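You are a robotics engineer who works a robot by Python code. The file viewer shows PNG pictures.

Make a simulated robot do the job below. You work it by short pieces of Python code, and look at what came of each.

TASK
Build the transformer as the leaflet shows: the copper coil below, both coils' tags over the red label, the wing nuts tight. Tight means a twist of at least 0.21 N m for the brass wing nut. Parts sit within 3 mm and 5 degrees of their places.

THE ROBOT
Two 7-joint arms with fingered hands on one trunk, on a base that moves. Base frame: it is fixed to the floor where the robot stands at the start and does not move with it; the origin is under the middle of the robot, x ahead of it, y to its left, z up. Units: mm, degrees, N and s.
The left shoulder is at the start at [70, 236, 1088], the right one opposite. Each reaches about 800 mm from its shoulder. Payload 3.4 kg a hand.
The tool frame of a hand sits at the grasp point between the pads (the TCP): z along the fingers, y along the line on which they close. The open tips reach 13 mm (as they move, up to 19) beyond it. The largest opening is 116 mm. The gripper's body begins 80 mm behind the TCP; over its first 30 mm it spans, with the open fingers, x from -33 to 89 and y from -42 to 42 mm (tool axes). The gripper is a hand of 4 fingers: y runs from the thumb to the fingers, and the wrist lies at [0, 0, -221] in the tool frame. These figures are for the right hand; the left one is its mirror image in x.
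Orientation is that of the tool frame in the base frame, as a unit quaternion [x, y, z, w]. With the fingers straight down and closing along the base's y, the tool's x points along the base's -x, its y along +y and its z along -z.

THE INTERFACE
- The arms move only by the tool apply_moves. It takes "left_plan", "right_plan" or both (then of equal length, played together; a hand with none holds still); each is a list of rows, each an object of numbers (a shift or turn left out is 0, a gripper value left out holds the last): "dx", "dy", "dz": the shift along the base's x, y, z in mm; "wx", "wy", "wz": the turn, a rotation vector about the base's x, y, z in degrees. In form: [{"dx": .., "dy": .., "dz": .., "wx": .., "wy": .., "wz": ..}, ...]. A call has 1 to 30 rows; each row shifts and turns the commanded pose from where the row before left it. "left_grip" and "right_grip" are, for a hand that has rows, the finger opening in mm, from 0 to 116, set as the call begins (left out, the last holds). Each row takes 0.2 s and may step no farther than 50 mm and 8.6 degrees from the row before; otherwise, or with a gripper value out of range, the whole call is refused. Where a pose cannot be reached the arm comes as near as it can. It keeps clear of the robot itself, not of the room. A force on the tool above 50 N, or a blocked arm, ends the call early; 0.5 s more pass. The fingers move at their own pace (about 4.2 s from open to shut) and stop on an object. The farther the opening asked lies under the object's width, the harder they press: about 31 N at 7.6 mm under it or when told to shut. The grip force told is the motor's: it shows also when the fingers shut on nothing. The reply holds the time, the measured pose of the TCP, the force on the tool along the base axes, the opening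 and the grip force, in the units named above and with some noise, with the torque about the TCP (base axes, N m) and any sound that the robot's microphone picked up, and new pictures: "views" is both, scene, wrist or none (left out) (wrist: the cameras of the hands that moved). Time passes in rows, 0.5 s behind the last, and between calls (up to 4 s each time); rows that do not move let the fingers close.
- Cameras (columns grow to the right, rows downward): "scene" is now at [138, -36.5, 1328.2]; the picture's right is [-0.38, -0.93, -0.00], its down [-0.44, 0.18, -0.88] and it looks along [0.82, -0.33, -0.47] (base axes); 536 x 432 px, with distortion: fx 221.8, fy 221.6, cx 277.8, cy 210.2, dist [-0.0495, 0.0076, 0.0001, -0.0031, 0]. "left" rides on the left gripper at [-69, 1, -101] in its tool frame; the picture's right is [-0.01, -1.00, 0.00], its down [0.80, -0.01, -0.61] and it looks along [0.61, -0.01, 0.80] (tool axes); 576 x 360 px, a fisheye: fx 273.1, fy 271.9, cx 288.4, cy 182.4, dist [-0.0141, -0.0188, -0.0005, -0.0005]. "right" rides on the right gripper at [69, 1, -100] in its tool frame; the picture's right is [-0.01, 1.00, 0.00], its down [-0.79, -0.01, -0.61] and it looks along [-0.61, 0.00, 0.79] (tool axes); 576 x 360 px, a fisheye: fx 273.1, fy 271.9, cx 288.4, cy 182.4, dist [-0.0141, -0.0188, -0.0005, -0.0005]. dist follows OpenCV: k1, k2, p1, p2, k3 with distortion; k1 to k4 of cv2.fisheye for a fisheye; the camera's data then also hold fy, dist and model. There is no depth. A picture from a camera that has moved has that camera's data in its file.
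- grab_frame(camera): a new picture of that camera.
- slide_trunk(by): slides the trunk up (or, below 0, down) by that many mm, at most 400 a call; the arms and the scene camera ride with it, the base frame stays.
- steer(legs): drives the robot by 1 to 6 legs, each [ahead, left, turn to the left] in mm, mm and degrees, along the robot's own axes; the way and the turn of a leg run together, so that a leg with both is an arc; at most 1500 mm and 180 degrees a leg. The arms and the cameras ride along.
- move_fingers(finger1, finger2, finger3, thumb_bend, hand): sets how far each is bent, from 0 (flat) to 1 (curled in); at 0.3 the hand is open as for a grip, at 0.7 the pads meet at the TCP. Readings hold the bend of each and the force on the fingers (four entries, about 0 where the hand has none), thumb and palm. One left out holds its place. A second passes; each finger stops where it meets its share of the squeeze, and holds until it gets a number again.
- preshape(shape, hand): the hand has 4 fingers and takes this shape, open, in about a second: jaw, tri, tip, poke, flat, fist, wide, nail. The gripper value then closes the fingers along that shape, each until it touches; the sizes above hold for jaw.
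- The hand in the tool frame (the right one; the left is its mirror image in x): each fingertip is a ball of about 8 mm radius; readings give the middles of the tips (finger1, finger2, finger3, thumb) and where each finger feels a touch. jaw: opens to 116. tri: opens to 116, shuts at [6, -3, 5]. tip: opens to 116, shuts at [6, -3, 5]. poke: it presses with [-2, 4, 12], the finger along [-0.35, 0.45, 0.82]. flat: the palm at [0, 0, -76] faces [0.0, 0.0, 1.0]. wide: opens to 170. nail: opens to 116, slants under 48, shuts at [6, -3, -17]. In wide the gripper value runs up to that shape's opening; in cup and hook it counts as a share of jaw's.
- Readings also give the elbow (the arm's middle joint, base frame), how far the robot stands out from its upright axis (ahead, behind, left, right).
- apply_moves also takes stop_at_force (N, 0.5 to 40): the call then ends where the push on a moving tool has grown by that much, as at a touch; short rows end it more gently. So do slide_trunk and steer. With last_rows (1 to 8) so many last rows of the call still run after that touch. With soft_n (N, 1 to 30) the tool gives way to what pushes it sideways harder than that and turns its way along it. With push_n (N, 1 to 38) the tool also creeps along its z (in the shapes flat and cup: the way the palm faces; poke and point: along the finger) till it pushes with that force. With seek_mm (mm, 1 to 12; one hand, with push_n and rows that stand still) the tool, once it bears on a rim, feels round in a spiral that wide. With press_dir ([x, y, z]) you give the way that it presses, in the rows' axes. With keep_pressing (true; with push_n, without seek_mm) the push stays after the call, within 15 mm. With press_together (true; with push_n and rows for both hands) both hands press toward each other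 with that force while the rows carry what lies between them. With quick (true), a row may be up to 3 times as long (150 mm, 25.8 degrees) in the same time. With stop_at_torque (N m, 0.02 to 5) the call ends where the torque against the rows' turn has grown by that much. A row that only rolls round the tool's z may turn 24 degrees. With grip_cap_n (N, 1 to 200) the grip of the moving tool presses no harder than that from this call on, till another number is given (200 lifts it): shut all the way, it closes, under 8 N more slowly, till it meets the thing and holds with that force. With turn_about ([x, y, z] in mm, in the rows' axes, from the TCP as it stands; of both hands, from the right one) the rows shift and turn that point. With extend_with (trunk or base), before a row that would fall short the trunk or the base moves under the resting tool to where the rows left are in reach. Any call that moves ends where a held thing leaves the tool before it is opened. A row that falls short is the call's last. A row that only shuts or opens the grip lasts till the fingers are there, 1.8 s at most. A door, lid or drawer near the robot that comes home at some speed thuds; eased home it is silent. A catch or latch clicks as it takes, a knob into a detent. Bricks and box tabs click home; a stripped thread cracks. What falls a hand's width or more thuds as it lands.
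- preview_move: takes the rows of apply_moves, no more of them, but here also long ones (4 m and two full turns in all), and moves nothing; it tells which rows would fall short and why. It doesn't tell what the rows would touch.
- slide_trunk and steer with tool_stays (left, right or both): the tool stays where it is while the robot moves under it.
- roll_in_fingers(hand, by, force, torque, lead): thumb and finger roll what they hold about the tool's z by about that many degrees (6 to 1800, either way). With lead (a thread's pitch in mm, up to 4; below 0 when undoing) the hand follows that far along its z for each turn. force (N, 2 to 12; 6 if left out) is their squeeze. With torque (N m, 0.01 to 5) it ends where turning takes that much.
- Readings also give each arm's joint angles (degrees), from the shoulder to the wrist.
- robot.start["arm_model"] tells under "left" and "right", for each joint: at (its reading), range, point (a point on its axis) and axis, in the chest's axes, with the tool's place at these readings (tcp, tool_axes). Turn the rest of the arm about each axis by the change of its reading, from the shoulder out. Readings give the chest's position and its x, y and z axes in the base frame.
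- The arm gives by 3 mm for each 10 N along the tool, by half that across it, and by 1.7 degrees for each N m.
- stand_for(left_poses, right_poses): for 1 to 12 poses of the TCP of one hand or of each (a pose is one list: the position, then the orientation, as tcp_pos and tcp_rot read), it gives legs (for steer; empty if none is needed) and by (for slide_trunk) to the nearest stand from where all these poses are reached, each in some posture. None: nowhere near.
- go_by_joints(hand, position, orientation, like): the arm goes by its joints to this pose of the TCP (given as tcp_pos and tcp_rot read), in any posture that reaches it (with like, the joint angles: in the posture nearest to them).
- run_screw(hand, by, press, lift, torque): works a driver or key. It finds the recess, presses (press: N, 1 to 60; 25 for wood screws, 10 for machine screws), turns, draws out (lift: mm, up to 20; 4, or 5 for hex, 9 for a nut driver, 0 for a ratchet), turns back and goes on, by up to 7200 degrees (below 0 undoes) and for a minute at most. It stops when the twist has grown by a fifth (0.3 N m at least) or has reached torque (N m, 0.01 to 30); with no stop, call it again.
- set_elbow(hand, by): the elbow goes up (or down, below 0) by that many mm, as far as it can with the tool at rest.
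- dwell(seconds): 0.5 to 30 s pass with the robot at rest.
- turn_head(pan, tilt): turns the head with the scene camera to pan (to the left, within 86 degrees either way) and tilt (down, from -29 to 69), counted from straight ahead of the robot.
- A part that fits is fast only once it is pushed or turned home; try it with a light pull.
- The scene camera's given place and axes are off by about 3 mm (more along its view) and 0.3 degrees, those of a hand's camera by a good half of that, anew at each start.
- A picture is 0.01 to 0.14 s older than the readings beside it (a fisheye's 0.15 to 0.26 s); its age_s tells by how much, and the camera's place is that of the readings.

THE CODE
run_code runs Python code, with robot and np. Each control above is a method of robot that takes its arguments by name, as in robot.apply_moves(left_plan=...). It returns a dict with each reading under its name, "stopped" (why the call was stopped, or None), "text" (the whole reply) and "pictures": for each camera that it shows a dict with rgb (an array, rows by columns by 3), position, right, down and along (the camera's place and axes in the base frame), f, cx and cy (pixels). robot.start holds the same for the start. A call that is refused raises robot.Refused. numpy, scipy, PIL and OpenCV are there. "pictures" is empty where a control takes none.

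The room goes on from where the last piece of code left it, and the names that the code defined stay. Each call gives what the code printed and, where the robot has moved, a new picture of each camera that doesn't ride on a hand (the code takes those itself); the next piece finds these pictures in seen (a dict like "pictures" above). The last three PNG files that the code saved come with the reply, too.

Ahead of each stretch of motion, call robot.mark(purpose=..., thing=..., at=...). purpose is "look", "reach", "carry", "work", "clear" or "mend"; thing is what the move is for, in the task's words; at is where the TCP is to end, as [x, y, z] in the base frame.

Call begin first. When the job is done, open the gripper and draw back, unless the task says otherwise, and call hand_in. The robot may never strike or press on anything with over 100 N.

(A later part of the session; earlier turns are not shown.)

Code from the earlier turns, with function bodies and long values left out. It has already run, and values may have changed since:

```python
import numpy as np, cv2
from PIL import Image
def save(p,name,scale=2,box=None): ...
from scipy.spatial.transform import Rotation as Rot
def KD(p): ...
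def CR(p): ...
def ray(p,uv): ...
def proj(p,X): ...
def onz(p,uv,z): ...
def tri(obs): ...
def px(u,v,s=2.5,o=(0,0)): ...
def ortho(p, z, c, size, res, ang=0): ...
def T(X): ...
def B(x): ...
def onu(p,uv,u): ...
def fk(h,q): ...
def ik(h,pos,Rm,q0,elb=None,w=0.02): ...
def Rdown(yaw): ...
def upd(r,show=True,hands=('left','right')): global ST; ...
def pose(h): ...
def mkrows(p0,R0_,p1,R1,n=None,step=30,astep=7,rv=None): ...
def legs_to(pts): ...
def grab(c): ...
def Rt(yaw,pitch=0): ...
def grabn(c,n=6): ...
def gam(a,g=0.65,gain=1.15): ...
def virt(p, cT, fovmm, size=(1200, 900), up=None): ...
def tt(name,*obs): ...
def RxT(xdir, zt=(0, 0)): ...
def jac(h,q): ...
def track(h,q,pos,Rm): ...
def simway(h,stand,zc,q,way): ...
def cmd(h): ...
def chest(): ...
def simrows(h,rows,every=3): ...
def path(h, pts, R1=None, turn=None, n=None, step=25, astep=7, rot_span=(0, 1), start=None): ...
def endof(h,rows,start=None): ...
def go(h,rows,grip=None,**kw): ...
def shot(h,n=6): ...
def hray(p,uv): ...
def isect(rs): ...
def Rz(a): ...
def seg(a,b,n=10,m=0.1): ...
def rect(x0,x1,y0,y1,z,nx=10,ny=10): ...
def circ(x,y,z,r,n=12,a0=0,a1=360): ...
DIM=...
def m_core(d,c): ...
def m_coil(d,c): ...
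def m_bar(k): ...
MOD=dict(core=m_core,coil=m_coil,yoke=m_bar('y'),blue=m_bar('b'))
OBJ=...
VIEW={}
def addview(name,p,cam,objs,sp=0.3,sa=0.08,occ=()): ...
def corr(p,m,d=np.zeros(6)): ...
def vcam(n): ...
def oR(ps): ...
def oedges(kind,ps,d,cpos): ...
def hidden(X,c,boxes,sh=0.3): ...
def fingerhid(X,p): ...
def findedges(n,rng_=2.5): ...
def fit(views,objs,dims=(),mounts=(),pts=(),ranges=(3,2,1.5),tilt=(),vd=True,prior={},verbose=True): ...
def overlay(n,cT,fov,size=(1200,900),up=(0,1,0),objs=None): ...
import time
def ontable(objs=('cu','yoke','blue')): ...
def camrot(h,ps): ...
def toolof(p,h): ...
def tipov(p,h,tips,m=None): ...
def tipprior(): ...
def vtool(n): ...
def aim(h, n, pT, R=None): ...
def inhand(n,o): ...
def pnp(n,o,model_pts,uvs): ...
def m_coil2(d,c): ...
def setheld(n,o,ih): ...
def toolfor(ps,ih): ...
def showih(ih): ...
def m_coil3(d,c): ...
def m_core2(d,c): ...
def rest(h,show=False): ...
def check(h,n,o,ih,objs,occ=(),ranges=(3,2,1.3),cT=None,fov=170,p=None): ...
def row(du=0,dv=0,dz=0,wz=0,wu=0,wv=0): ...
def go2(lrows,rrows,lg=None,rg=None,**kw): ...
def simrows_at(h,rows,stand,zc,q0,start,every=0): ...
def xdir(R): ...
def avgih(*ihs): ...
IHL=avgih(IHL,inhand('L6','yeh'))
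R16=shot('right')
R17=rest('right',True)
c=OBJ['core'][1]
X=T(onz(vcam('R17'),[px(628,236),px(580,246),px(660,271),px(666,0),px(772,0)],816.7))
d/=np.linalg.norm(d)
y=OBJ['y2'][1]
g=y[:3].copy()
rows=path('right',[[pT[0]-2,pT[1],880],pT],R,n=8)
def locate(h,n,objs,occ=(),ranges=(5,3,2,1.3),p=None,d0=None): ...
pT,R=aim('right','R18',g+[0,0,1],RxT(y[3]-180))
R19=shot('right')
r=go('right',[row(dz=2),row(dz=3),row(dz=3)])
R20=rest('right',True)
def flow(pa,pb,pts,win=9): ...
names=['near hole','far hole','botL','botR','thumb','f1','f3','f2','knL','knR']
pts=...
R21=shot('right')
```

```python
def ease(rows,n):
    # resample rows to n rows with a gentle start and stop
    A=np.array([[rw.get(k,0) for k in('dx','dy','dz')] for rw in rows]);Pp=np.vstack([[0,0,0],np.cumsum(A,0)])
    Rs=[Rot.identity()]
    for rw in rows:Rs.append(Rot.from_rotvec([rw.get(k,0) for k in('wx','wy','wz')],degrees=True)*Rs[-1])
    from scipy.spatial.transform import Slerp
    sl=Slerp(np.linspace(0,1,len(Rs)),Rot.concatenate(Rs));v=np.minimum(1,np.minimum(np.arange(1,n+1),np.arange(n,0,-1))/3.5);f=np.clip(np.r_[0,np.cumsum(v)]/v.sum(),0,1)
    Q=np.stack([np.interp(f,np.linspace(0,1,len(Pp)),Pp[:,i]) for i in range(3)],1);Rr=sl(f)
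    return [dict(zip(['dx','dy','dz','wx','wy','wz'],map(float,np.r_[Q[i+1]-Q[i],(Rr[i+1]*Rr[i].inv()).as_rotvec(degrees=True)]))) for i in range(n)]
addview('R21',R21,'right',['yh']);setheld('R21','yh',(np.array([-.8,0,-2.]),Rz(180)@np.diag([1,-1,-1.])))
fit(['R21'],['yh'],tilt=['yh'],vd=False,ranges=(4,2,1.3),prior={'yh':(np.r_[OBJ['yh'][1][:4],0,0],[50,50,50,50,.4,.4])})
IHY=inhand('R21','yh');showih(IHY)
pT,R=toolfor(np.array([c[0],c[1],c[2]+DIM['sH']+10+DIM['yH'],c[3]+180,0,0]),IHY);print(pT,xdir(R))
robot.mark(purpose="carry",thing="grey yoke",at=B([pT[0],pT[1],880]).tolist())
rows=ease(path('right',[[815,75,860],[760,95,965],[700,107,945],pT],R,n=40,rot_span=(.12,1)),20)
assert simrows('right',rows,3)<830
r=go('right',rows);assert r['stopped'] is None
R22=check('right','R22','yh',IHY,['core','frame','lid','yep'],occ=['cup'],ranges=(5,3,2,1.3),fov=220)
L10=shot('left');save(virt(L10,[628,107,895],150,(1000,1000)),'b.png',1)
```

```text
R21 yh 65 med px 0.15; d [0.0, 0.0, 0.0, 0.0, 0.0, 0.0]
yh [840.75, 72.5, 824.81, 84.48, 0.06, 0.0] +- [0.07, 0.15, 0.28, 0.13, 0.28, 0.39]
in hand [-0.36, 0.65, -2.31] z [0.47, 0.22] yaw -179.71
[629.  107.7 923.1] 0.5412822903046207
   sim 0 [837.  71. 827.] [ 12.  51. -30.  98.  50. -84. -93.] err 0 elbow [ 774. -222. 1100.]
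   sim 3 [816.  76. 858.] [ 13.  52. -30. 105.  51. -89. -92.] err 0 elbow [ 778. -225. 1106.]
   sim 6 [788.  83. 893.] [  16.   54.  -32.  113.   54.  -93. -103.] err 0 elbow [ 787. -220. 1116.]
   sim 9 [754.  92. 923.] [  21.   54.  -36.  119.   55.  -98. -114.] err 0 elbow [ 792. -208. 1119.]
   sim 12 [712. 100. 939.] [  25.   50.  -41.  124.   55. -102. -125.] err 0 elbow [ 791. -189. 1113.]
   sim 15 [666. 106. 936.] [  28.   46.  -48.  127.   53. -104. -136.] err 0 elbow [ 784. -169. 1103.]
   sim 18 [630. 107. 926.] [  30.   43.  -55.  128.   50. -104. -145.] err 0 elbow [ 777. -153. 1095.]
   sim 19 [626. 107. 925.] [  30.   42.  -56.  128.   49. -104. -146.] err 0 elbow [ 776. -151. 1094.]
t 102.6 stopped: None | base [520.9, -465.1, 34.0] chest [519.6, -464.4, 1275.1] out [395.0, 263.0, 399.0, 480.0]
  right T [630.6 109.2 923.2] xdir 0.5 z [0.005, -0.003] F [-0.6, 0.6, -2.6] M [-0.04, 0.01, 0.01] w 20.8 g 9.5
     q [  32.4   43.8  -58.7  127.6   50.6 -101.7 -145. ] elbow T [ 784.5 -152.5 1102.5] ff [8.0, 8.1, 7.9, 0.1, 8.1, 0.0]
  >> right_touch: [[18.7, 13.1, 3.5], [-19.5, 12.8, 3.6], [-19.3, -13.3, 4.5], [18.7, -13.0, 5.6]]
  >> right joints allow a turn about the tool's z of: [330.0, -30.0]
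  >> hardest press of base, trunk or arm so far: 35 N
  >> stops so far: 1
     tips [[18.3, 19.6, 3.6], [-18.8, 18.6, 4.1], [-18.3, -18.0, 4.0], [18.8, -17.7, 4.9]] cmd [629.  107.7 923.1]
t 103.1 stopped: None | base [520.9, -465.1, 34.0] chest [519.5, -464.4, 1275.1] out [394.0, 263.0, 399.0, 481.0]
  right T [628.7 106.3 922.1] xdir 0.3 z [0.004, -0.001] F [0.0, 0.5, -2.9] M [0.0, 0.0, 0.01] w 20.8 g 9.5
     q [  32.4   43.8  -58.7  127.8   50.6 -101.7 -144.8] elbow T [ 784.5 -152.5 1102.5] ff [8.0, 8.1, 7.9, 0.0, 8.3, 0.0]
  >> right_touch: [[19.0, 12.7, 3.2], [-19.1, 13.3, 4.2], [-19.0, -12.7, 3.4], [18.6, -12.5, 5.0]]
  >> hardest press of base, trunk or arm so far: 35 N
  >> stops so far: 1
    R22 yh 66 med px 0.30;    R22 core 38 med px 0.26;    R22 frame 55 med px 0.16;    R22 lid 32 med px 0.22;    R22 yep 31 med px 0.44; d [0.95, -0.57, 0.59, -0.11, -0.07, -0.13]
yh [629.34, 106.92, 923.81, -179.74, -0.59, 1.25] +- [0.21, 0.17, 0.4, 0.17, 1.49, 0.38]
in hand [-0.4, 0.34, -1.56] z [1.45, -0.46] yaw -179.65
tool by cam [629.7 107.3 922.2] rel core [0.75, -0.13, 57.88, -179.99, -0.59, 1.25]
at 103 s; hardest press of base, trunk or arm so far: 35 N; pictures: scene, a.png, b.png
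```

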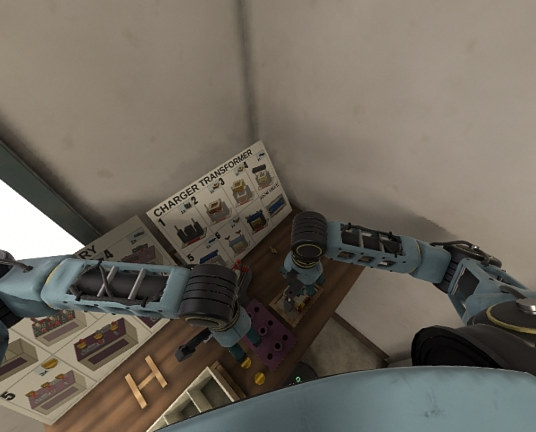

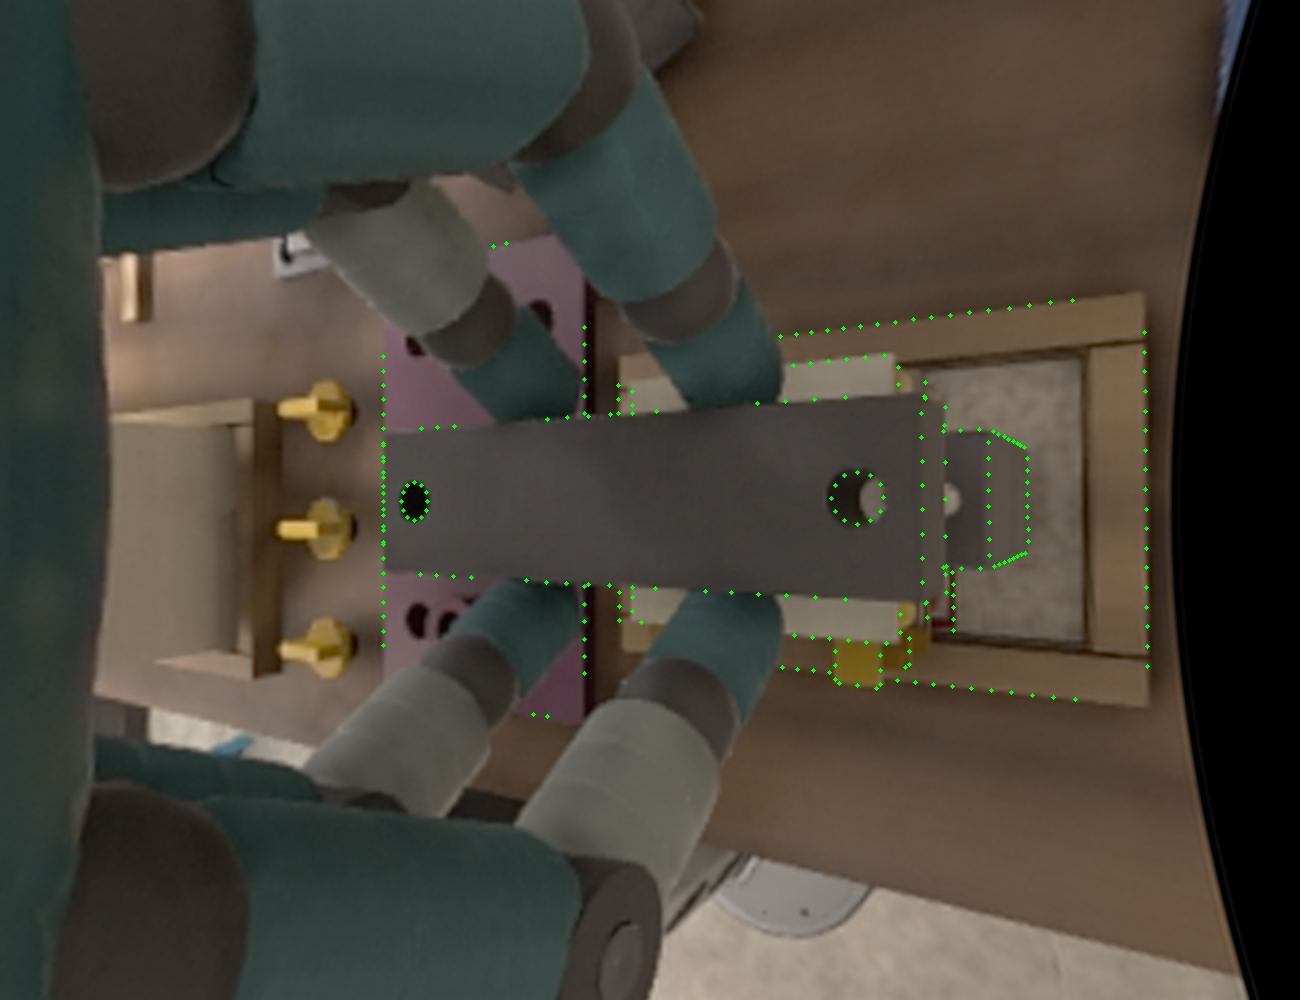

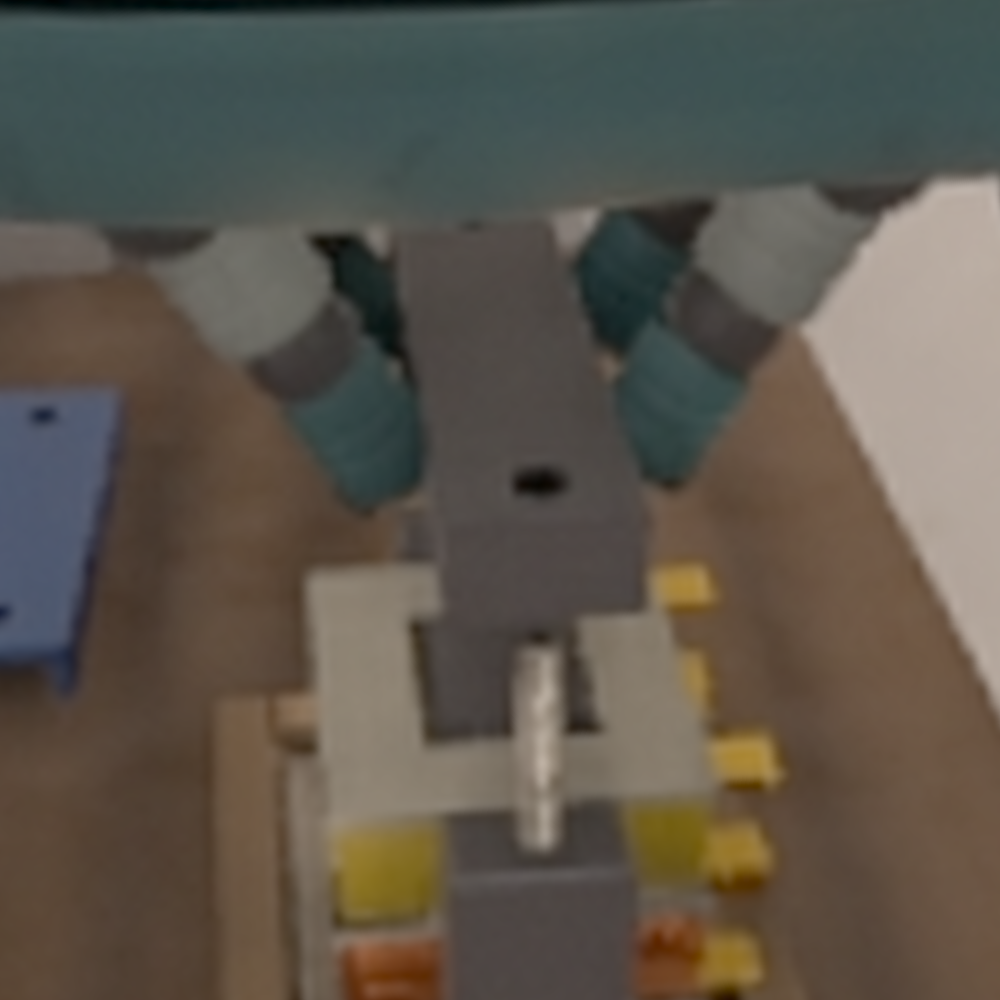

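```python
print(flow(R21,R22,pts[:2],6))
DIM.update(bv=0.4,sc=0.8)
def m_core3(d,c):
    b=d['bv'];D=d['cD'];W=d['cW']
    E=rect(d['cb']+b,W-b,-D+b,D-b,-b,5,8)+rect(-W+b,-d['cb']-b,-D+b,D-b,-b,5,8)
    E+=rect(-d['lw'],d['lw'],-d['l1'],-d['l0'],-d['cH'],14,6)[1:]+[seg((-W,-D,-d['cH']),(W,-D,-d['cH']),16)]
    for sx in(-1,1):
        a=np.degrees(np.arctan2(-c[1],sx*d['s']-c[0]));E.append(circ(sx*d['s'],0,d['sH'],d['sr'],9,a-80,a+80))
        for k in(-90,90):
            o=np.array([sx*d['s']+d['sr']*np.cos(np.radians(a+k)),d['sr']*np.sin(np.radians(a+k))]);E.append(seg((*o,0),(*o,d['sH']),10))
        E.append(circ(sx*d['s'],0,0,d['sr'],7,a+110,a+250))
        E.append(seg((sx*W,-D,-d['cH']),(sx*W,D,-d['cH']),8))
        for t in(-1,1):E.append(seg((sx*W,t*D,-d['cH']),(sx*W,t*D,0),8))
    Bx=m_core(d,c)[1][:4]+[(sx*d['s']-2.2,sx*d['s']+2.2,-2.2,2.2,0,d['sH']) for sx in(-1,1)]
    return np.vstack(E),Bx
MOD['core']=m_core3
def hold(n,o,kind,ih):
    OBJ[o]=[kind,np.zeros(6)];VIEW[n]['objs'][0]=o;setheld(n,o,ih)
IHC=inhand('R7','c7')
for n,o in(('R9','c9'),('R10','c10'),('R11','c11')):hold(n,o,'coil',IHC)
for n,o in(('L6','e6'),('L7','e7')):hold(n,o,'coil',IHL)
for n in('L6','L7'):VIEW[n]['sp']=2
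setheld('R22','yh',IHY)
VS=['R2','R3','R5','R7','R9','R10','R11','L6','L7','R14','R15','R17','R18','R22']
HELD=['c7','c9','c10','c11','e6','e7','yh']
ALLD=[k for k in DIM if k not in('cwin','l1','ca','sc')]
t0=time.time()
fit(VS,['core','frame','lid','cu','yoke','y2','blue','yep']+HELD,tilt=HELD,dims=ALLD,mounts=['right','left'],ranges=(2,1.3),pts=[ontable(('cu','yoke','y2','blue')),tipprior]);print(time.time()-t0)
showih(inhand('R22','yh'))
```

```text
[[ 4.   4.3]
 [-0.9  0.3]]
    R2 core 134 med px 0.14;    R2 cu 136 med px 0.13;    R2 yoke 82 med px 0.13;    R2 blue 92 med px 0.12;    R2 frame 66 med px 0.09;    R2 lid 58 med px 0.25;    R2 ye 103 med px 0.15; d [0.57, 0.45, -0.2, 0.02, 0.1, 0.01]
    R3 yoke 26 med px 0.08;    R3 blue 84 med px 0.11; d [0.36, 0.7, -0.04, -0.05, -0.01, 0.03]
    R5 core 119 med px 0.14;    R5 cu 131 med px 0.13;    R5 yoke 84 med px 0.17;    R5 blue 92 med px 0.09;    R5 frame 61 med px 0.08;    R5 lid 2 med px 0.18; d [-0.49, -0.4, 0.49, 0.13, 0.01, -0.05]
    R7 c7 114 med px 0.13;    R7 yoke 39 med px 0.12;    R7 blue 86 med px 0.14;    R7 frame 19 med px 0.04; d [0.43, 0.31, -1.0, 0.04, -0.06, -0.04]
    R9 c9 110 med px 0.14;    R9 core 38 med px 0.18;    R9 frame 32 med px 0.07;    R9 lid 35 med px 0.19;    R9 blue 35 med px 0.13; d [-0.04, -0.48, 0.24, -0.07, 0.11, 0.01]
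    R10 c10 114 med px 0.16;    R10 core 88 med px 0.15;    R10 frame 40 med px 0.07;    R10 lid 28 med px 0.15; d [0.05, 0.26, 0.44, -0.02, 0.03, -0.01]
    R11 c11 51 med px 0.22;    R11 core 92 med px 0.21;    R11 frame 47 med px 0.11;    R11 lid 39 med px 0.22; d [0.29, 0.08, 0.27, -0.03, 0.07, -0.02]
    L6 e6 114 med px 0.15;    L6 core 95 med px 0.18;    L6 frame 35 med px 0.06;    L6 blue 32 med px 0.18; d [2.28, -0.69, 0.83, -0.03, 0.11, -0.02]
    L7 e7 112 med px 0.13;    L7 core 82 med px 0.19;    L7 frame 30 med px 0.06;    L7 blue 45 med px 0.09; d [0.77, 0.34, -0.23, -0.0, -0.02, 0.0]
    R14 yoke 65 med px 0.15;    R14 blue 90 med px 0.15;    R14 frame 26 med px 0.25; d [0.48, -0.21, -0.85, 0.07, -0.07, 0.01]
    R15 yoke 84 med px 0.17;    R15 blue 52 med px 0.16;    R15 frame 42 med px 0.15; d [-1.55, -0.82, -0.96, -0.02, -0.04, 0.1]
    R17 blue 27 med px 0.12;    R17 frame 38 med px 0.16;    R17 lid 55 med px 0.10;    R17 y2 52 med px 0.09; d [-0.98, 0.47, -0.64, 0.03, -0.1, 0.04]
    R18 y2 81 med px 0.15;    R18 blue 33 med px 0.14;    R18 frame 43 med px 0.07; d [-0.24, 0.86, 0.13, -0.04, -0.03, -0.01]
    R22 yh 67 med px 0.26;    R22 core 33 med px 0.15;    R22 frame 55 med px 0.08;    R22 lid 28 med px 0.10;    R22 yep 31 med px 0.17; d [0.28, 0.03, 0.93, -0.08, -0.03, 0.0]
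core [628.17, 107.18, 868.12, 0.18, 0.0, 0.0] +- [0.25, 0.28, 0.66, 0.08]
frame [628.0, 107.13, 807.96, 0.21, 0.0, 0.0] +- [0.26, 0.29, 0.72, 0.08]
lid [489.6, 116.26, 807.54, -0.18, 0.0, 0.0] +- [0.42, 0.43, 0.79, 0.16]
cu [762.84, 49.78, 823.59, -4.48, 0.0, 0.0] +- [0.38, 0.32, 0.81, 0.19]
yoke [842.46, 107.98, 815.77, 103.8, 0.0, 0.0] +- [0.42, 0.36, 0.73, 0.12]
y2 [841.67, 71.27, 815.53, 84.63, 0.0, 0.0] +- [0.42, 0.41, 0.78, 0.13]
blue [767.35, 197.86, 813.6, -4.2, 0.0, 0.0] +- [0.34, 0.39, 0.73, 0.12]
yep [627.61, 107.48, 865.95, 180.56, 0.0, 0.0] +- [0.38, 0.32, 0.9, 0.29]
c7 [763.48, 49.32, 825.06, -6.05, 4.03, -0.7] +- [0.36, 0.33, 0.77, 0.18, 0.28, 0.24]
c9 [667.16, 104.54, 941.37, 179.68, 1.12, -0.11] +- [0.34, 0.32, 0.67, 0.18, 0.32, 0.25]
c10 [627.37, 108.15, 892.67, -179.91, 0.33, 0.2] +- [0.31, 0.29, 0.69, 0.17, 0.27, 0.24]
c11 [628.64, 106.81, 842.56, -180.35, 0.96, 0.29] +- [0.36, 0.3, 0.76, 0.25, 0.49, 0.43]
e6 [631.2, 106.28, 943.02, -179.49, -0.42, -0.32] +- [0.35, 0.31, 0.71, 0.17, 0.28, 0.24]
e7 [628.22, 107.89, 892.45, 180.02, 0.05, 0.13] +- [0.33, 0.29, 0.7, 0.15, 0.25, 0.23]
yh [628.65, 107.34, 924.42, -179.88, -0.87, 0.71] +- [0.34, 0.32, 0.74, 0.18, 1.48, 0.37]
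{'cW': 47.82, 'cD': 12.96, 'cb': 31.64, 'cH': 64.72, 's': 39.93, 'sr': 2.98, 'sH': 31.93, 'lw': 29.96, 'l0': 17.04, 'kx': 31.17, 'ky': 28.6, 'hx': 16.27, 'hy': 13.51, 'kH': 23.21, 't0': 17.73, 't1': 27.24, 'ty': 38.02, 'tz': 1.92, 'yL': 47.93, 'yD': 12.99, 'yH': 15.35, 'yr': 3.59, 'bL': 52.08, 'bD': 16.86, 'bH': 13.38, 'br': 3.31, 'tfo': 1.21, 'tfi': -0.43, 'fx': 73.07, 'fy': 48.08, 'px_': 50.18, 'py_': 84.42, 'bv': 0.4}
mount right [0.99, -0.79, -1.05, -0.02, -0.12, 0.08] +- [0.21, 0.39, 0.5, 0.06, 0.06, 0.07]
mount left [-0.91, 0.82, 1.36, -0.02, 0.07, -0.02] +- [0.31, 0.54, 1.2, 0.1, 0.1, 0.1]
204.14726853370667
in hand [-0.49, 0.42, -1.87] z [0.95, -0.64] yaw -179.59
at 103 s; hardest press of base, trunk or arm so far: 35 N; pictures: none, as the robot has not moved
```

```python
IHY=inhand('R22','yh');c=OBJ['core'][1]
OBJ['cup'][1]=OBJ['yep'][1]-[0,0,23.2,0,0,0]
r=go('right',[row(-.15,-.05,-3,wv=-.2)]*2,stop_at_force=3)
R23=check('right','R23','yh',IHY,['core','frame','lid','yep'],occ=['cup'],ranges=(4,2,1.3),fov=160)
L10=shot('left');save(virt(L10,[600,107,900],80,(900,900)),'b.png',1)
```

```text
t 103.9 stopped: None | base [520.9, -465.1, 34.0] chest [520.3, -464.5, 1275.9] out [395.0, 263.0, 399.0, 479.0]
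  right T [628.8 107.9 918.1] xdir 0.3 z [0.017, -0.005] F [0.2, -0.1, -2.8] M [-0.04, -0.02, 0.0] w 20.8 g 10.3
     q [  32.2   43.4  -59.6  127.1   49.4 -101.5 -144.8] elbow T [ 783.5 -154.4 1101.8] ff [7.8, 8.0, 8.0, 0.0, 8.2, 0.1]
  >> right_touch: [[19.7, 13.7, 4.0], [-18.8, 13.2, 4.2], [-19.0, -12.8, 4.1], [19.4, -13.3, 5.2]]
  >> right joints allow a turn about the tool's z of: [330.0, -30.0]
  >> hardest press of base, trunk or arm so far: 35 N
  >> stops so far: 1
     tips [[18.3, 19.6, 3.6], [-18.8, 18.6, 4.1], [-18.3, -18.0, 4.0], [18.8, -17.7, 4.9]] cmd [628.7 107.6 917.1]
t 104.4 stopped: None | base [520.9, -465.1, 34.0] chest [520.3, -464.6, 1275.9] out [395.0, 263.0, 399.0, 479.0]
  right T [628.8 108.  918.1] xdir 0.5 z [0.017, -0.003] F [-0.2, -0.9, -2.5] M [-0.01, -0.03, 0.01] w 20.8 g 10.5
     q [  32.3   43.4  -59.6  127.1   49.3 -101.5 -144.8] elbow T [ 783.5 -154.4 1101.8] ff [8.0, 8.2, 7.9, 0.1, 8.2, 0.1]
  >> right_touch: [[18.0, 13.3, 3.8], [-19.5, 13.2, 4.0], [-18.6, -12.4, 3.9], [18.9, -13.5, 4.8]]
  >> hardest press of base, trunk or arm so far: 35 N
  >> stops so far: 1
    R23 yh 66 med px 0.22;    R23 core 34 med px 0.15;    R23 frame 53 med px 0.11;    R23 lid 25 med px 0.19;    R23 yep 32 med px 0.15; d [-0.79, -1.51, -0.95, -0.1, 0.19, 0.07]
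yh [628.59, 108.16, 918.4, -179.89, -0.65, 0.16] +- [0.2, 0.16, 0.39, 0.16, 1.29, 0.34]
in hand [-0.53, 0.44, -1.67] z [1.1, -0.27] yaw -179.57
tool by cam [629.1 108.6 916.7] rel core [0.42, 0.98, 50.28, -180.06, -0.65, 0.16]
at 104 s; hardest press of base, trunk or arm so far: 35 N; pictures: scene, a.png, b.png
```

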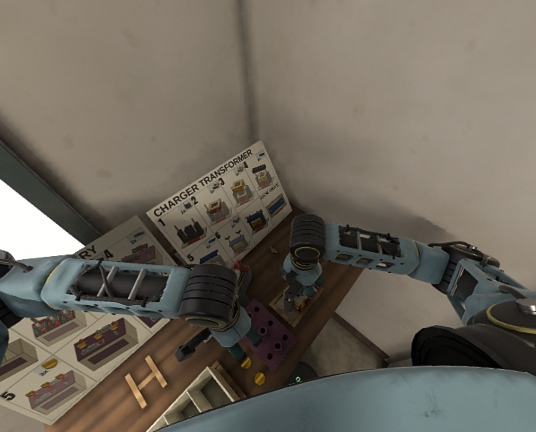

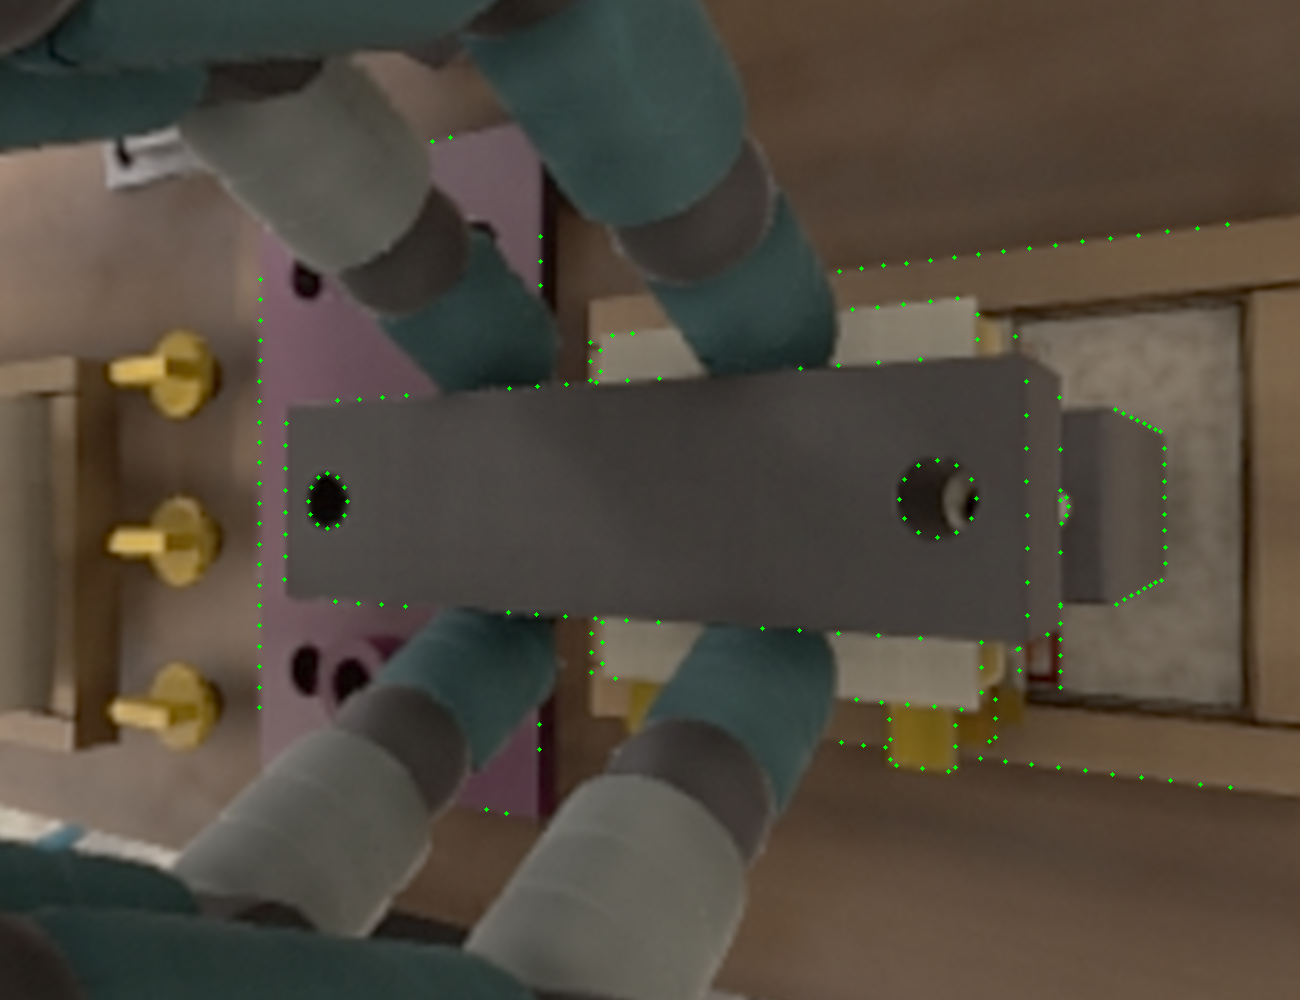

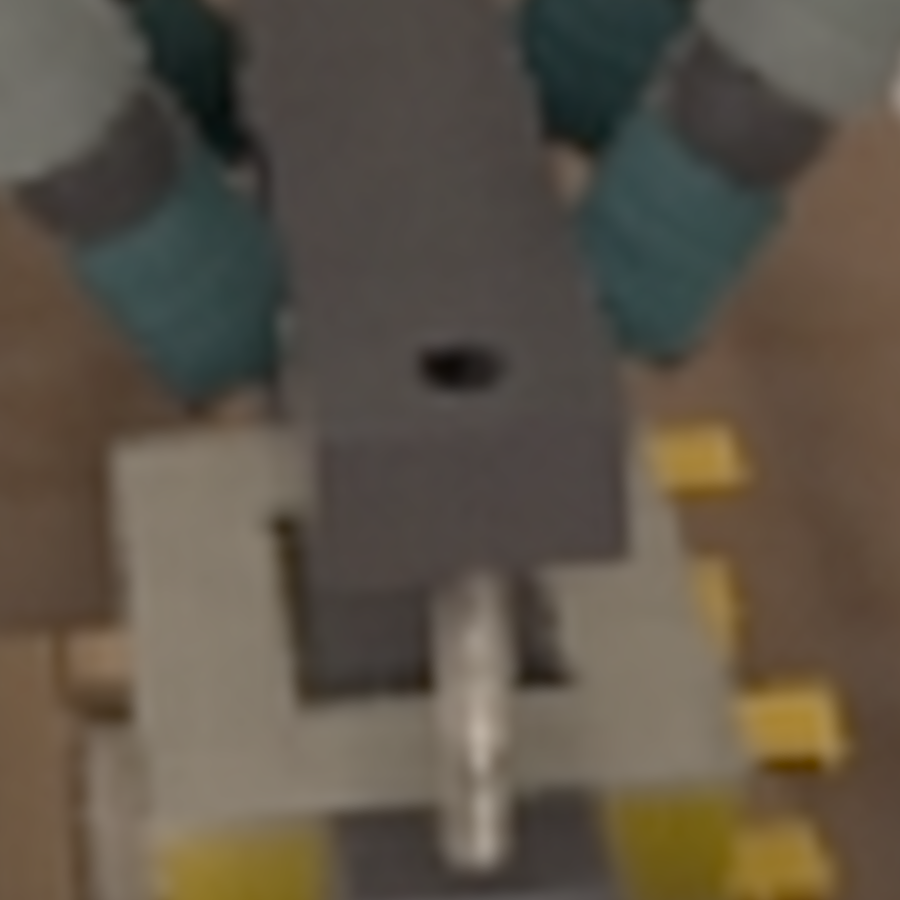

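```python
rows=[row(-.35,-.8,-.6),row(dz=-.8),row(dz=-1),row(dz=-1),row(dz=-1),row(dz=-1),row(dz=-1.6),row(dz=-2)]+[row(dz=-4)]*6+[row(dz=-1)]*5
r=go('right',rows,stop_at_force=5)
R24=check('right','R24','yh',IHY,['core','frame','lid','yep'],occ=['cup'],ranges=(6,4,2,1.3),fov=160,p=shot('right'))
```

```text
t 108.5 stopped: None | base [520.9, -465.1, 34.0] chest [520.0, -464.9, 1276.0] out [393.0, 263.0, 399.0, 477.0]
  right T [627.9 107.1 879.8] xdir 0.5 z [0.017, -0.003] F [-0.2, 0.2, 0.3] M [0.04, 0.02, 0.03] w 21.7 g 10.3
     q [  29.9   43.3  -62.7  123.1   45.2  -96.  -146.3] elbow T [ 775.6 -155.7 1093.5] ff [8.6, 8.8, 8.3, 0.1, 9.2, 0.1]
  >> right_touch: [[19.7, 14.0, 4.1], [-19.2, 14.0, 3.7], [-19.1, -11.8, 4.2], [18.9, -11.3, 4.2]]
  >> right joints allow a turn about the tool's z of: [260.0, -30.0]
  >> hardest press of base, trunk or arm so far: 35 N
  >> stops so far: 1
     tips [[18.3, 19.6, 3.6], [-18.8, 18.6, 4.1], [-18.3, -18.0, 4.0], [19.1, -17.7, 3.7]] cmd [628.3 106.8 879.1]
    R24 yh 50 med px 0.50;    R24 core 66 med px 0.20;    R24 frame 44 med px 0.07;    R24 lid 22 med px 0.12;    R24 yep 24 med px 0.43; d [0.85, -0.11, 1.35, 0.02, 0.08, 0.09]
yh [627.59, 106.86, 884.06, -179.95, -8.33, -0.36] +- [0.3, 0.1, 0.67, 0.19, 0.93, 0.62]
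in hand [-0.61, 0.24, -3.69] z [0.68, -8.02] yaw -179.54
tool by cam [628.3 107.1 880.4] rel core [-0.58, -0.33, 15.95, -180.13, -8.33, -0.36]
at 109 s; hardest press of base, trunk or arm so far: 35 N; pictures: scene, a.png
```

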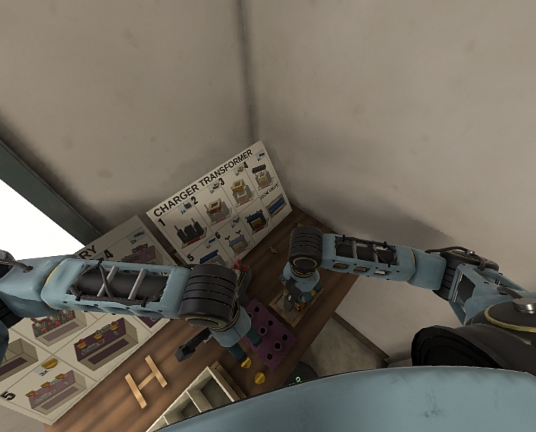

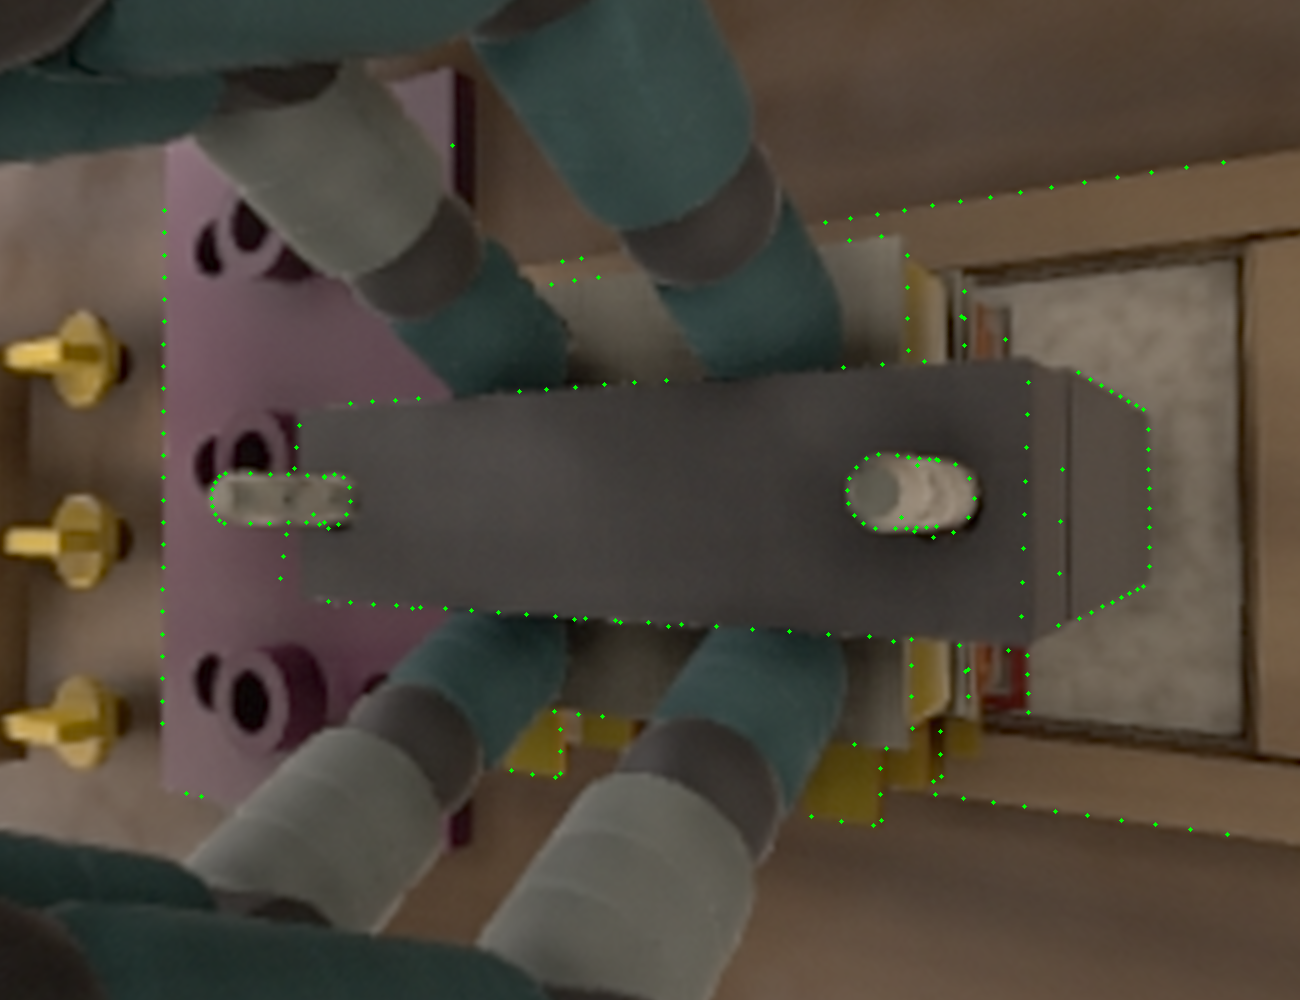

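```python
OBJ['yp']=['yoke',np.array([c[0],c[1],c[2]+DIM['yH'],c[3],0,0.])]
b=OBJ['blue'][1];p=T(cmd('right')[0])
rows=path('right',[[p[0],p[1],960],[700,150,960],[b[0],b[1],920],[b[0],b[1],836]],RxT(b[3]),n=13)
simrows('right',rows+[row(dz=-23)],1);print(robot.preview_move(right_plan=rows+[row(dz=-23)])['text'])
```

```text
sim 0 [628. 107. 902.] [  31.   44.  -61.  125.   48.  -99. -145.] err 0 elbow [ 780. -153. 1100.]
   sim 1 [635. 112. 921.] [  33.   44.  -59.  126.   51. -101. -145.] err 0 elbow [ 784. -149. 1105.]
   sim 2 [647. 119. 935.] [  35.   44.  -57.  125.   53. -102. -147.] err 0 elbow [ 788. -145. 1111.]
   sim 3 [663. 129. 942.] [  37.   44.  -55.  123.   55. -103. -149.] err 0 elbow [ 791. -142. 1115.]
   sim 4 [680. 140. 943.] [  38.   44.  -54.  119.   56. -102. -152.] err 0 elbow [ 793. -138. 1119.]
   sim 5 [697. 151. 940.] [  39.   44.  -54.  115.   57. -101. -154.] err 0 elbow [ 794. -134. 1121.]
   sim 6 [713. 161. 934.] [  40.   43.  -54.  111.   56.  -99. -157.] err 0 elbow [ 794. -130. 1122.]
   sim 7 [727. 171. 924.] [  41.   42.  -54.  106.   56.  -98. -160.] err 0 elbow [ 793. -125. 1122.]
   sim 8 [740. 180. 912.] [  41.   41.  -54.  101.   55.  -96. -163.] err 0 elbow [ 791. -120. 1120.]
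   sim 9 [751. 187. 896.] [  41.   40.  -55.   97.   54.  -93. -165.] err 0 elbow [ 788. -115. 1118.]
   sim 10 [759. 193. 879.] [  41.   38.  -55.   92.   53.  -91. -167.] err 0 elbow [ 785. -111. 1114.]
   sim 11 [764. 196. 859.] [  40.   37.  -56.   88.   52.  -88. -168.] err 0 elbow [ 780. -107. 1110.]
   sim 12 [765. 197. 839.] [  40.   36.  -57.   85.   51.  -85. -169.] err 0 elbow [ 775. -105. 1104.]
   sim 13 [765. 197. 816.] [  39.   34.  -58.   81.   50.  -82. -171.] err 0 elbow [ 769. -102. 1098.]
every row is in reach
right fingertips at the last pose, as now bent (base frame): [[1040.0, -393.0, 809.0], [1006.0, -375.0, 809.0], [1023.0, -342.0, 809.0], [1057.0, -360.0, 809.0]]
at 109 s; hardest press of base, trunk or arm so far: 35 N; pictures: scene
```

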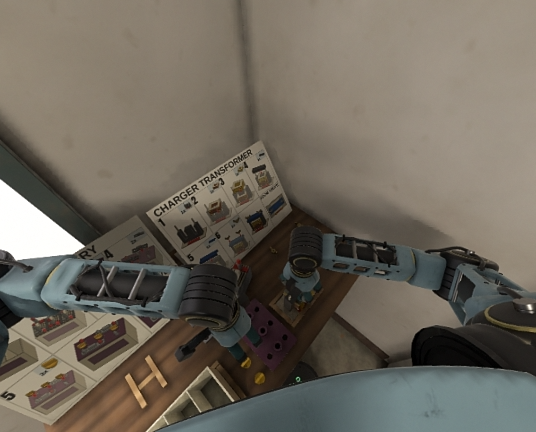

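```python
robot.mark(purpose="clear",thing="grey yoke",at=B([p[0],p[1],940]).tolist())
r=go('right',[row()],grip=51)
robot.mark(purpose="reach",thing="blue clamp",at=B(b[:3]).tolist())
r=go('right',ease(rows,15));assert r['stopped'] is None
R25=locate('right','R25',['blue','frame','core','lid'],['cup','yep','yp'])
save(R25,'right.png',2.5)
```

```text
t 109.9 stopped: None | base [520.9, -465.1, 34.0] chest [520.0, -464.6, 1275.9] out [400.0, 263.0, 399.0, 477.0]
  right T [629.1 107.1 879.1] xdir 0.3 z [0.017, -0.003] F [-0.2, -0.6, 0.0] M [-0.01, 0.01, 0.01] w 51.8 g 0.0
     q [  29.8   43.3  -62.8  122.9   44.9  -95.8 -146.4] elbow T [ 776.5 -157.6 1094.4] ff [0.1, 0.1, 0.0, 0.1, 0.0, 0.0]
  >> right joints allow a turn about the tool's z of: [260.0, -30.0]
  >> hardest press of base, trunk or arm so far: 35 N
  >> stops so far: 1
     tips [[19.1, 32.4, 4.8], [-19.6, 35.3, 4.3], [-18.9, -35.1, 5.1], [19.4, -33.7, 5.0]] cmd [628.3 106.8 879.1]
t 113.5 stopped: None | base [520.9, -465.1, 34.0] chest [520.6, -464.3, 1275.5] out [553.0, 263.0, 399.0, 457.0]
  right T [766.5 198.2 836.6] xdir -4.0 z [-0.002, -0.0] F [-0.3, 0.6, 1.0] M [0.01, -0.02, -0.01] w 50.8 g 0.1
     q [  41.6   36.8  -60.4   84.8   53.6  -83.3 -168.7] elbow T [ 781.9 -106.  1112.3] ff [0.0, 0.1, 0.0, 0.0, 0.0, 0.0]
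  >> right joints allow a turn about the tool's z of: [340.0, 0.0]
  >> hardest press of base, trunk or arm so far: 35 N
  >> stops so far: 1
     tips [[19.1, 32.4, 4.8], [-19.0, 34.0, 5.3], [-19.1, -34.3, 5.1], [19.4, -33.7, 5.0]] cmd [767.4 197.9 836. ]
    R25 blue 80 med px 0.22;    R25 frame 29 med px 0.12;    R25 lid 14 med px 0.29; d [1.03, -0.86, -0.86, 0.08, 0.1, -0.04]
tool by cam [766.6 197.8 834.9] xdir -3.90 read [766.6 197.8 837. ]
at 114 s; hardest press of base, trunk or arm so far: 35 N; pictures: scene, right.png
```

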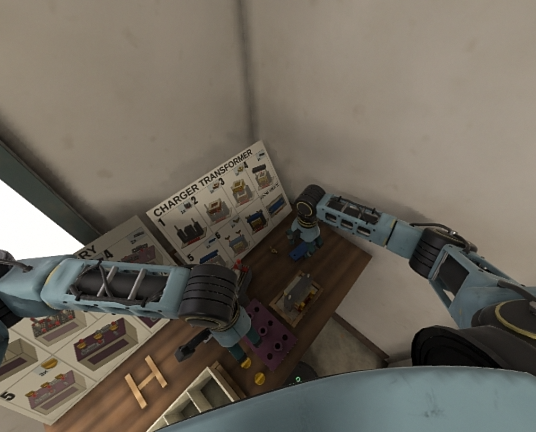

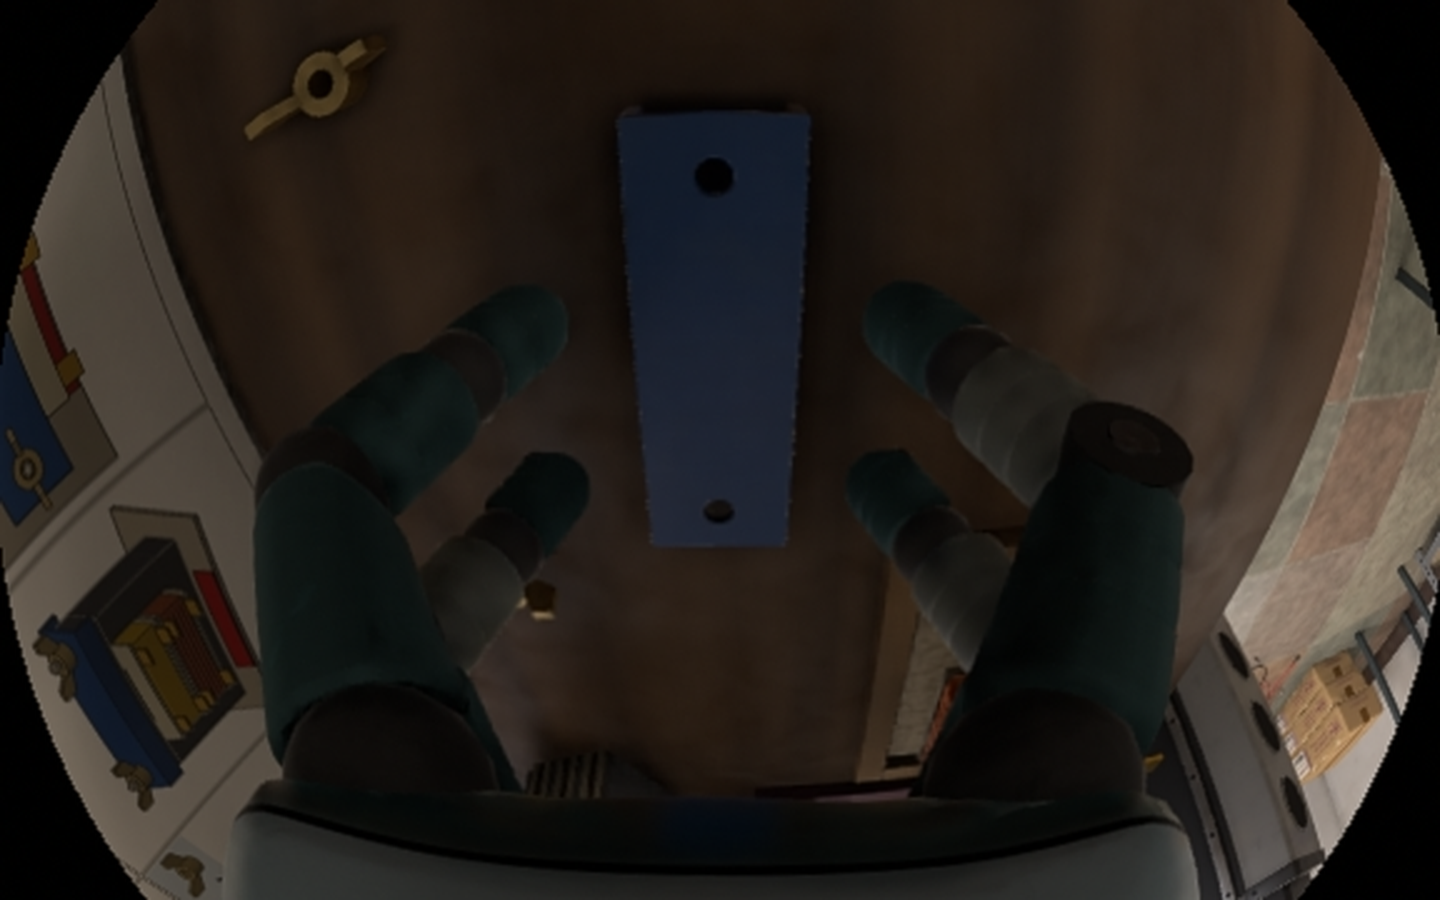

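```python
pT,R=aim('right','R25',[b[0],b[1],816.5],RxT(b[3]));print(pT)
r=go('right',path('right',[pT],R,n=3)+[row(dz=-1)]*4,stop_at_force=2.5)
print(T(toolof(grab('right'),'right')[0]))
r=go('right',[row()],grip=24,grip_cap_n=8)
R26=shot('right')
robot.mark(purpose="carry",thing="blue clamp",at=B([c[0],c[1],885]).tolist())
r=go('right',[row(dz=2),row(dz=3),row(dz=4)])
R27=shot('right');save(R27,'right.png',2)
OBJ['bh']=['blue',b.copy()];addview('R27',R27,'right',['bh']);setheld('R27','bh',(np.array([0,0.5,-1.]),np.diag([1,-1,-1.])))
fit(['R27'],['bh'],tilt=['bh'],vd=False,ranges=(5,3,2,1.3),prior={'bh':(np.r_[OBJ['bh'][1][:4],0,0],[50,50,50,50,.6,.6])})
IHB=inhand('R27','bh');showih(IHB)
Image.fromarray(overlay('R27',OBJ['bh'][1][:3]+[10,0,0],130,(1400,800))).save('a.png')
```

```text
[768.1 197.9 817.6]
t 115.8 stopped: None | base [520.9, -465.1, 34.0] chest [520.5, -464.4, 1275.5] out [553.0, 263.0, 399.0, 451.0]
  right T [768.2 197.3 813.8] xdir -4.5 z [-0.0, 0.002] F [-0.5, -0.4, 0.6] M [0.02, 0.01, 0.03] w 50.8 g 0.1
     q [  40.5   35.5  -61.2   81.5   52.3  -80.3 -169.4] elbow T [ 771.7 -106.3 1102.3] ff [0.0, 0.0, 0.1, 0.1, 0.0, 0.0]
  >> right joints allow a turn about the tool's z of: [340.0, 0.0]
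  >> hardest press of base, trunk or arm so far: 35 N
  >> stops so far: 1
     tips [[19.1, 32.4, 4.8], [-19.0, 34.0, 5.3], [-19.1, -34.3, 5.1], [19.4, -33.7, 5.0]] cmd [768.1 197.9 813.6]
[767.2 198.3 813.3]
t 117.0 stopped: None | base [520.9, -465.1, 34.0] chest [520.6, -464.4, 1275.5] out [549.0, 263.0, 399.0, 451.0]
  right T [767.9 197.1 812.6] xdir -4.5 z [-0.0, 0.002] F [-0.5, -0.1, -0.4] M [0.0, 0.01, 0.02] w 32.4 g 8.2
     q [  40.5   35.5  -61.2   81.4   52.3  -80.3 -169.4] elbow T [ 771.7 -106.3 1102.3] ff [6.0, 5.6, 5.7, 0.1, 5.8, 0.1]
  >> right_touch: [[18.2, 17.0, 4.1], [-18.3, 17.0, 4.0], [-18.4, -17.1, 4.0], [18.9, -17.4, 4.2]]
  >> right joints allow a turn about the tool's z of: [340.0, 0.0]
  >> hardest press of base, trunk or arm so far: 35 N
  >> stops so far: 1
     tips [[18.6, 23.0, 3.4], [-19.1, 23.2, 4.3], [-19.2, -22.7, 3.5], [19.5, -23.0, 3.9]] cmd [768.1 197.9 813.6]
t 118.2 stopped: None | base [520.9, -465.1, 34.0] chest [520.7, -464.3, 1275.5] out [549.0, 263.0, 399.0, 454.0]
  right T [768.1 197.8 821.9] xdir -4.5 z [-0.0, 0.002] F [-0.2, 0.2, -1.0] M [-0.01, 0.02, 0.01] w 32.4 g 8.5
     q [  40.9   36.1  -60.9   82.9   52.7  -81.5 -168.9] elbow T [ 775.1 -104.2 1106.4] ff [5.7, 5.6, 5.7, 0.0, 5.7, 0.0]
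  >> right_touch: [[18.9, 16.8, 4.3], [-19.0, 17.3, 4.0], [-19.1, -17.4, 3.6], [18.3, -16.8, 4.3]]
  >> right joints allow a turn about the tool's z of: [340.0, 0.0]
  >> hardest press of base, trunk or arm so far: 35 N
  >> stops so far: 1
     tips [[18.6, 23.0, 3.4], [-19.1, 23.2, 4.3], [-19.2, -22.7, 3.5], [19.5, -23.0, 3.9]] cmd [768.1 197.9 822.6]
    R27 bh 70 med px 0.30; d [0.0, 0.0, 0.0, 0.0, 0.0, 0.0]
bh [766.65, 199.21, 822.71, -4.68, -0.21, -0.03] +- [0.13, 0.06, 0.28, 0.11, 0.56, 0.27]
in hand [-0.46, 0.05, -0.84] z [-0.1, -0.21] yaw 0.34
at 118 s; hardest press of base, trunk or arm so far: 35 N; pictures: scene, right.png, a.png
```

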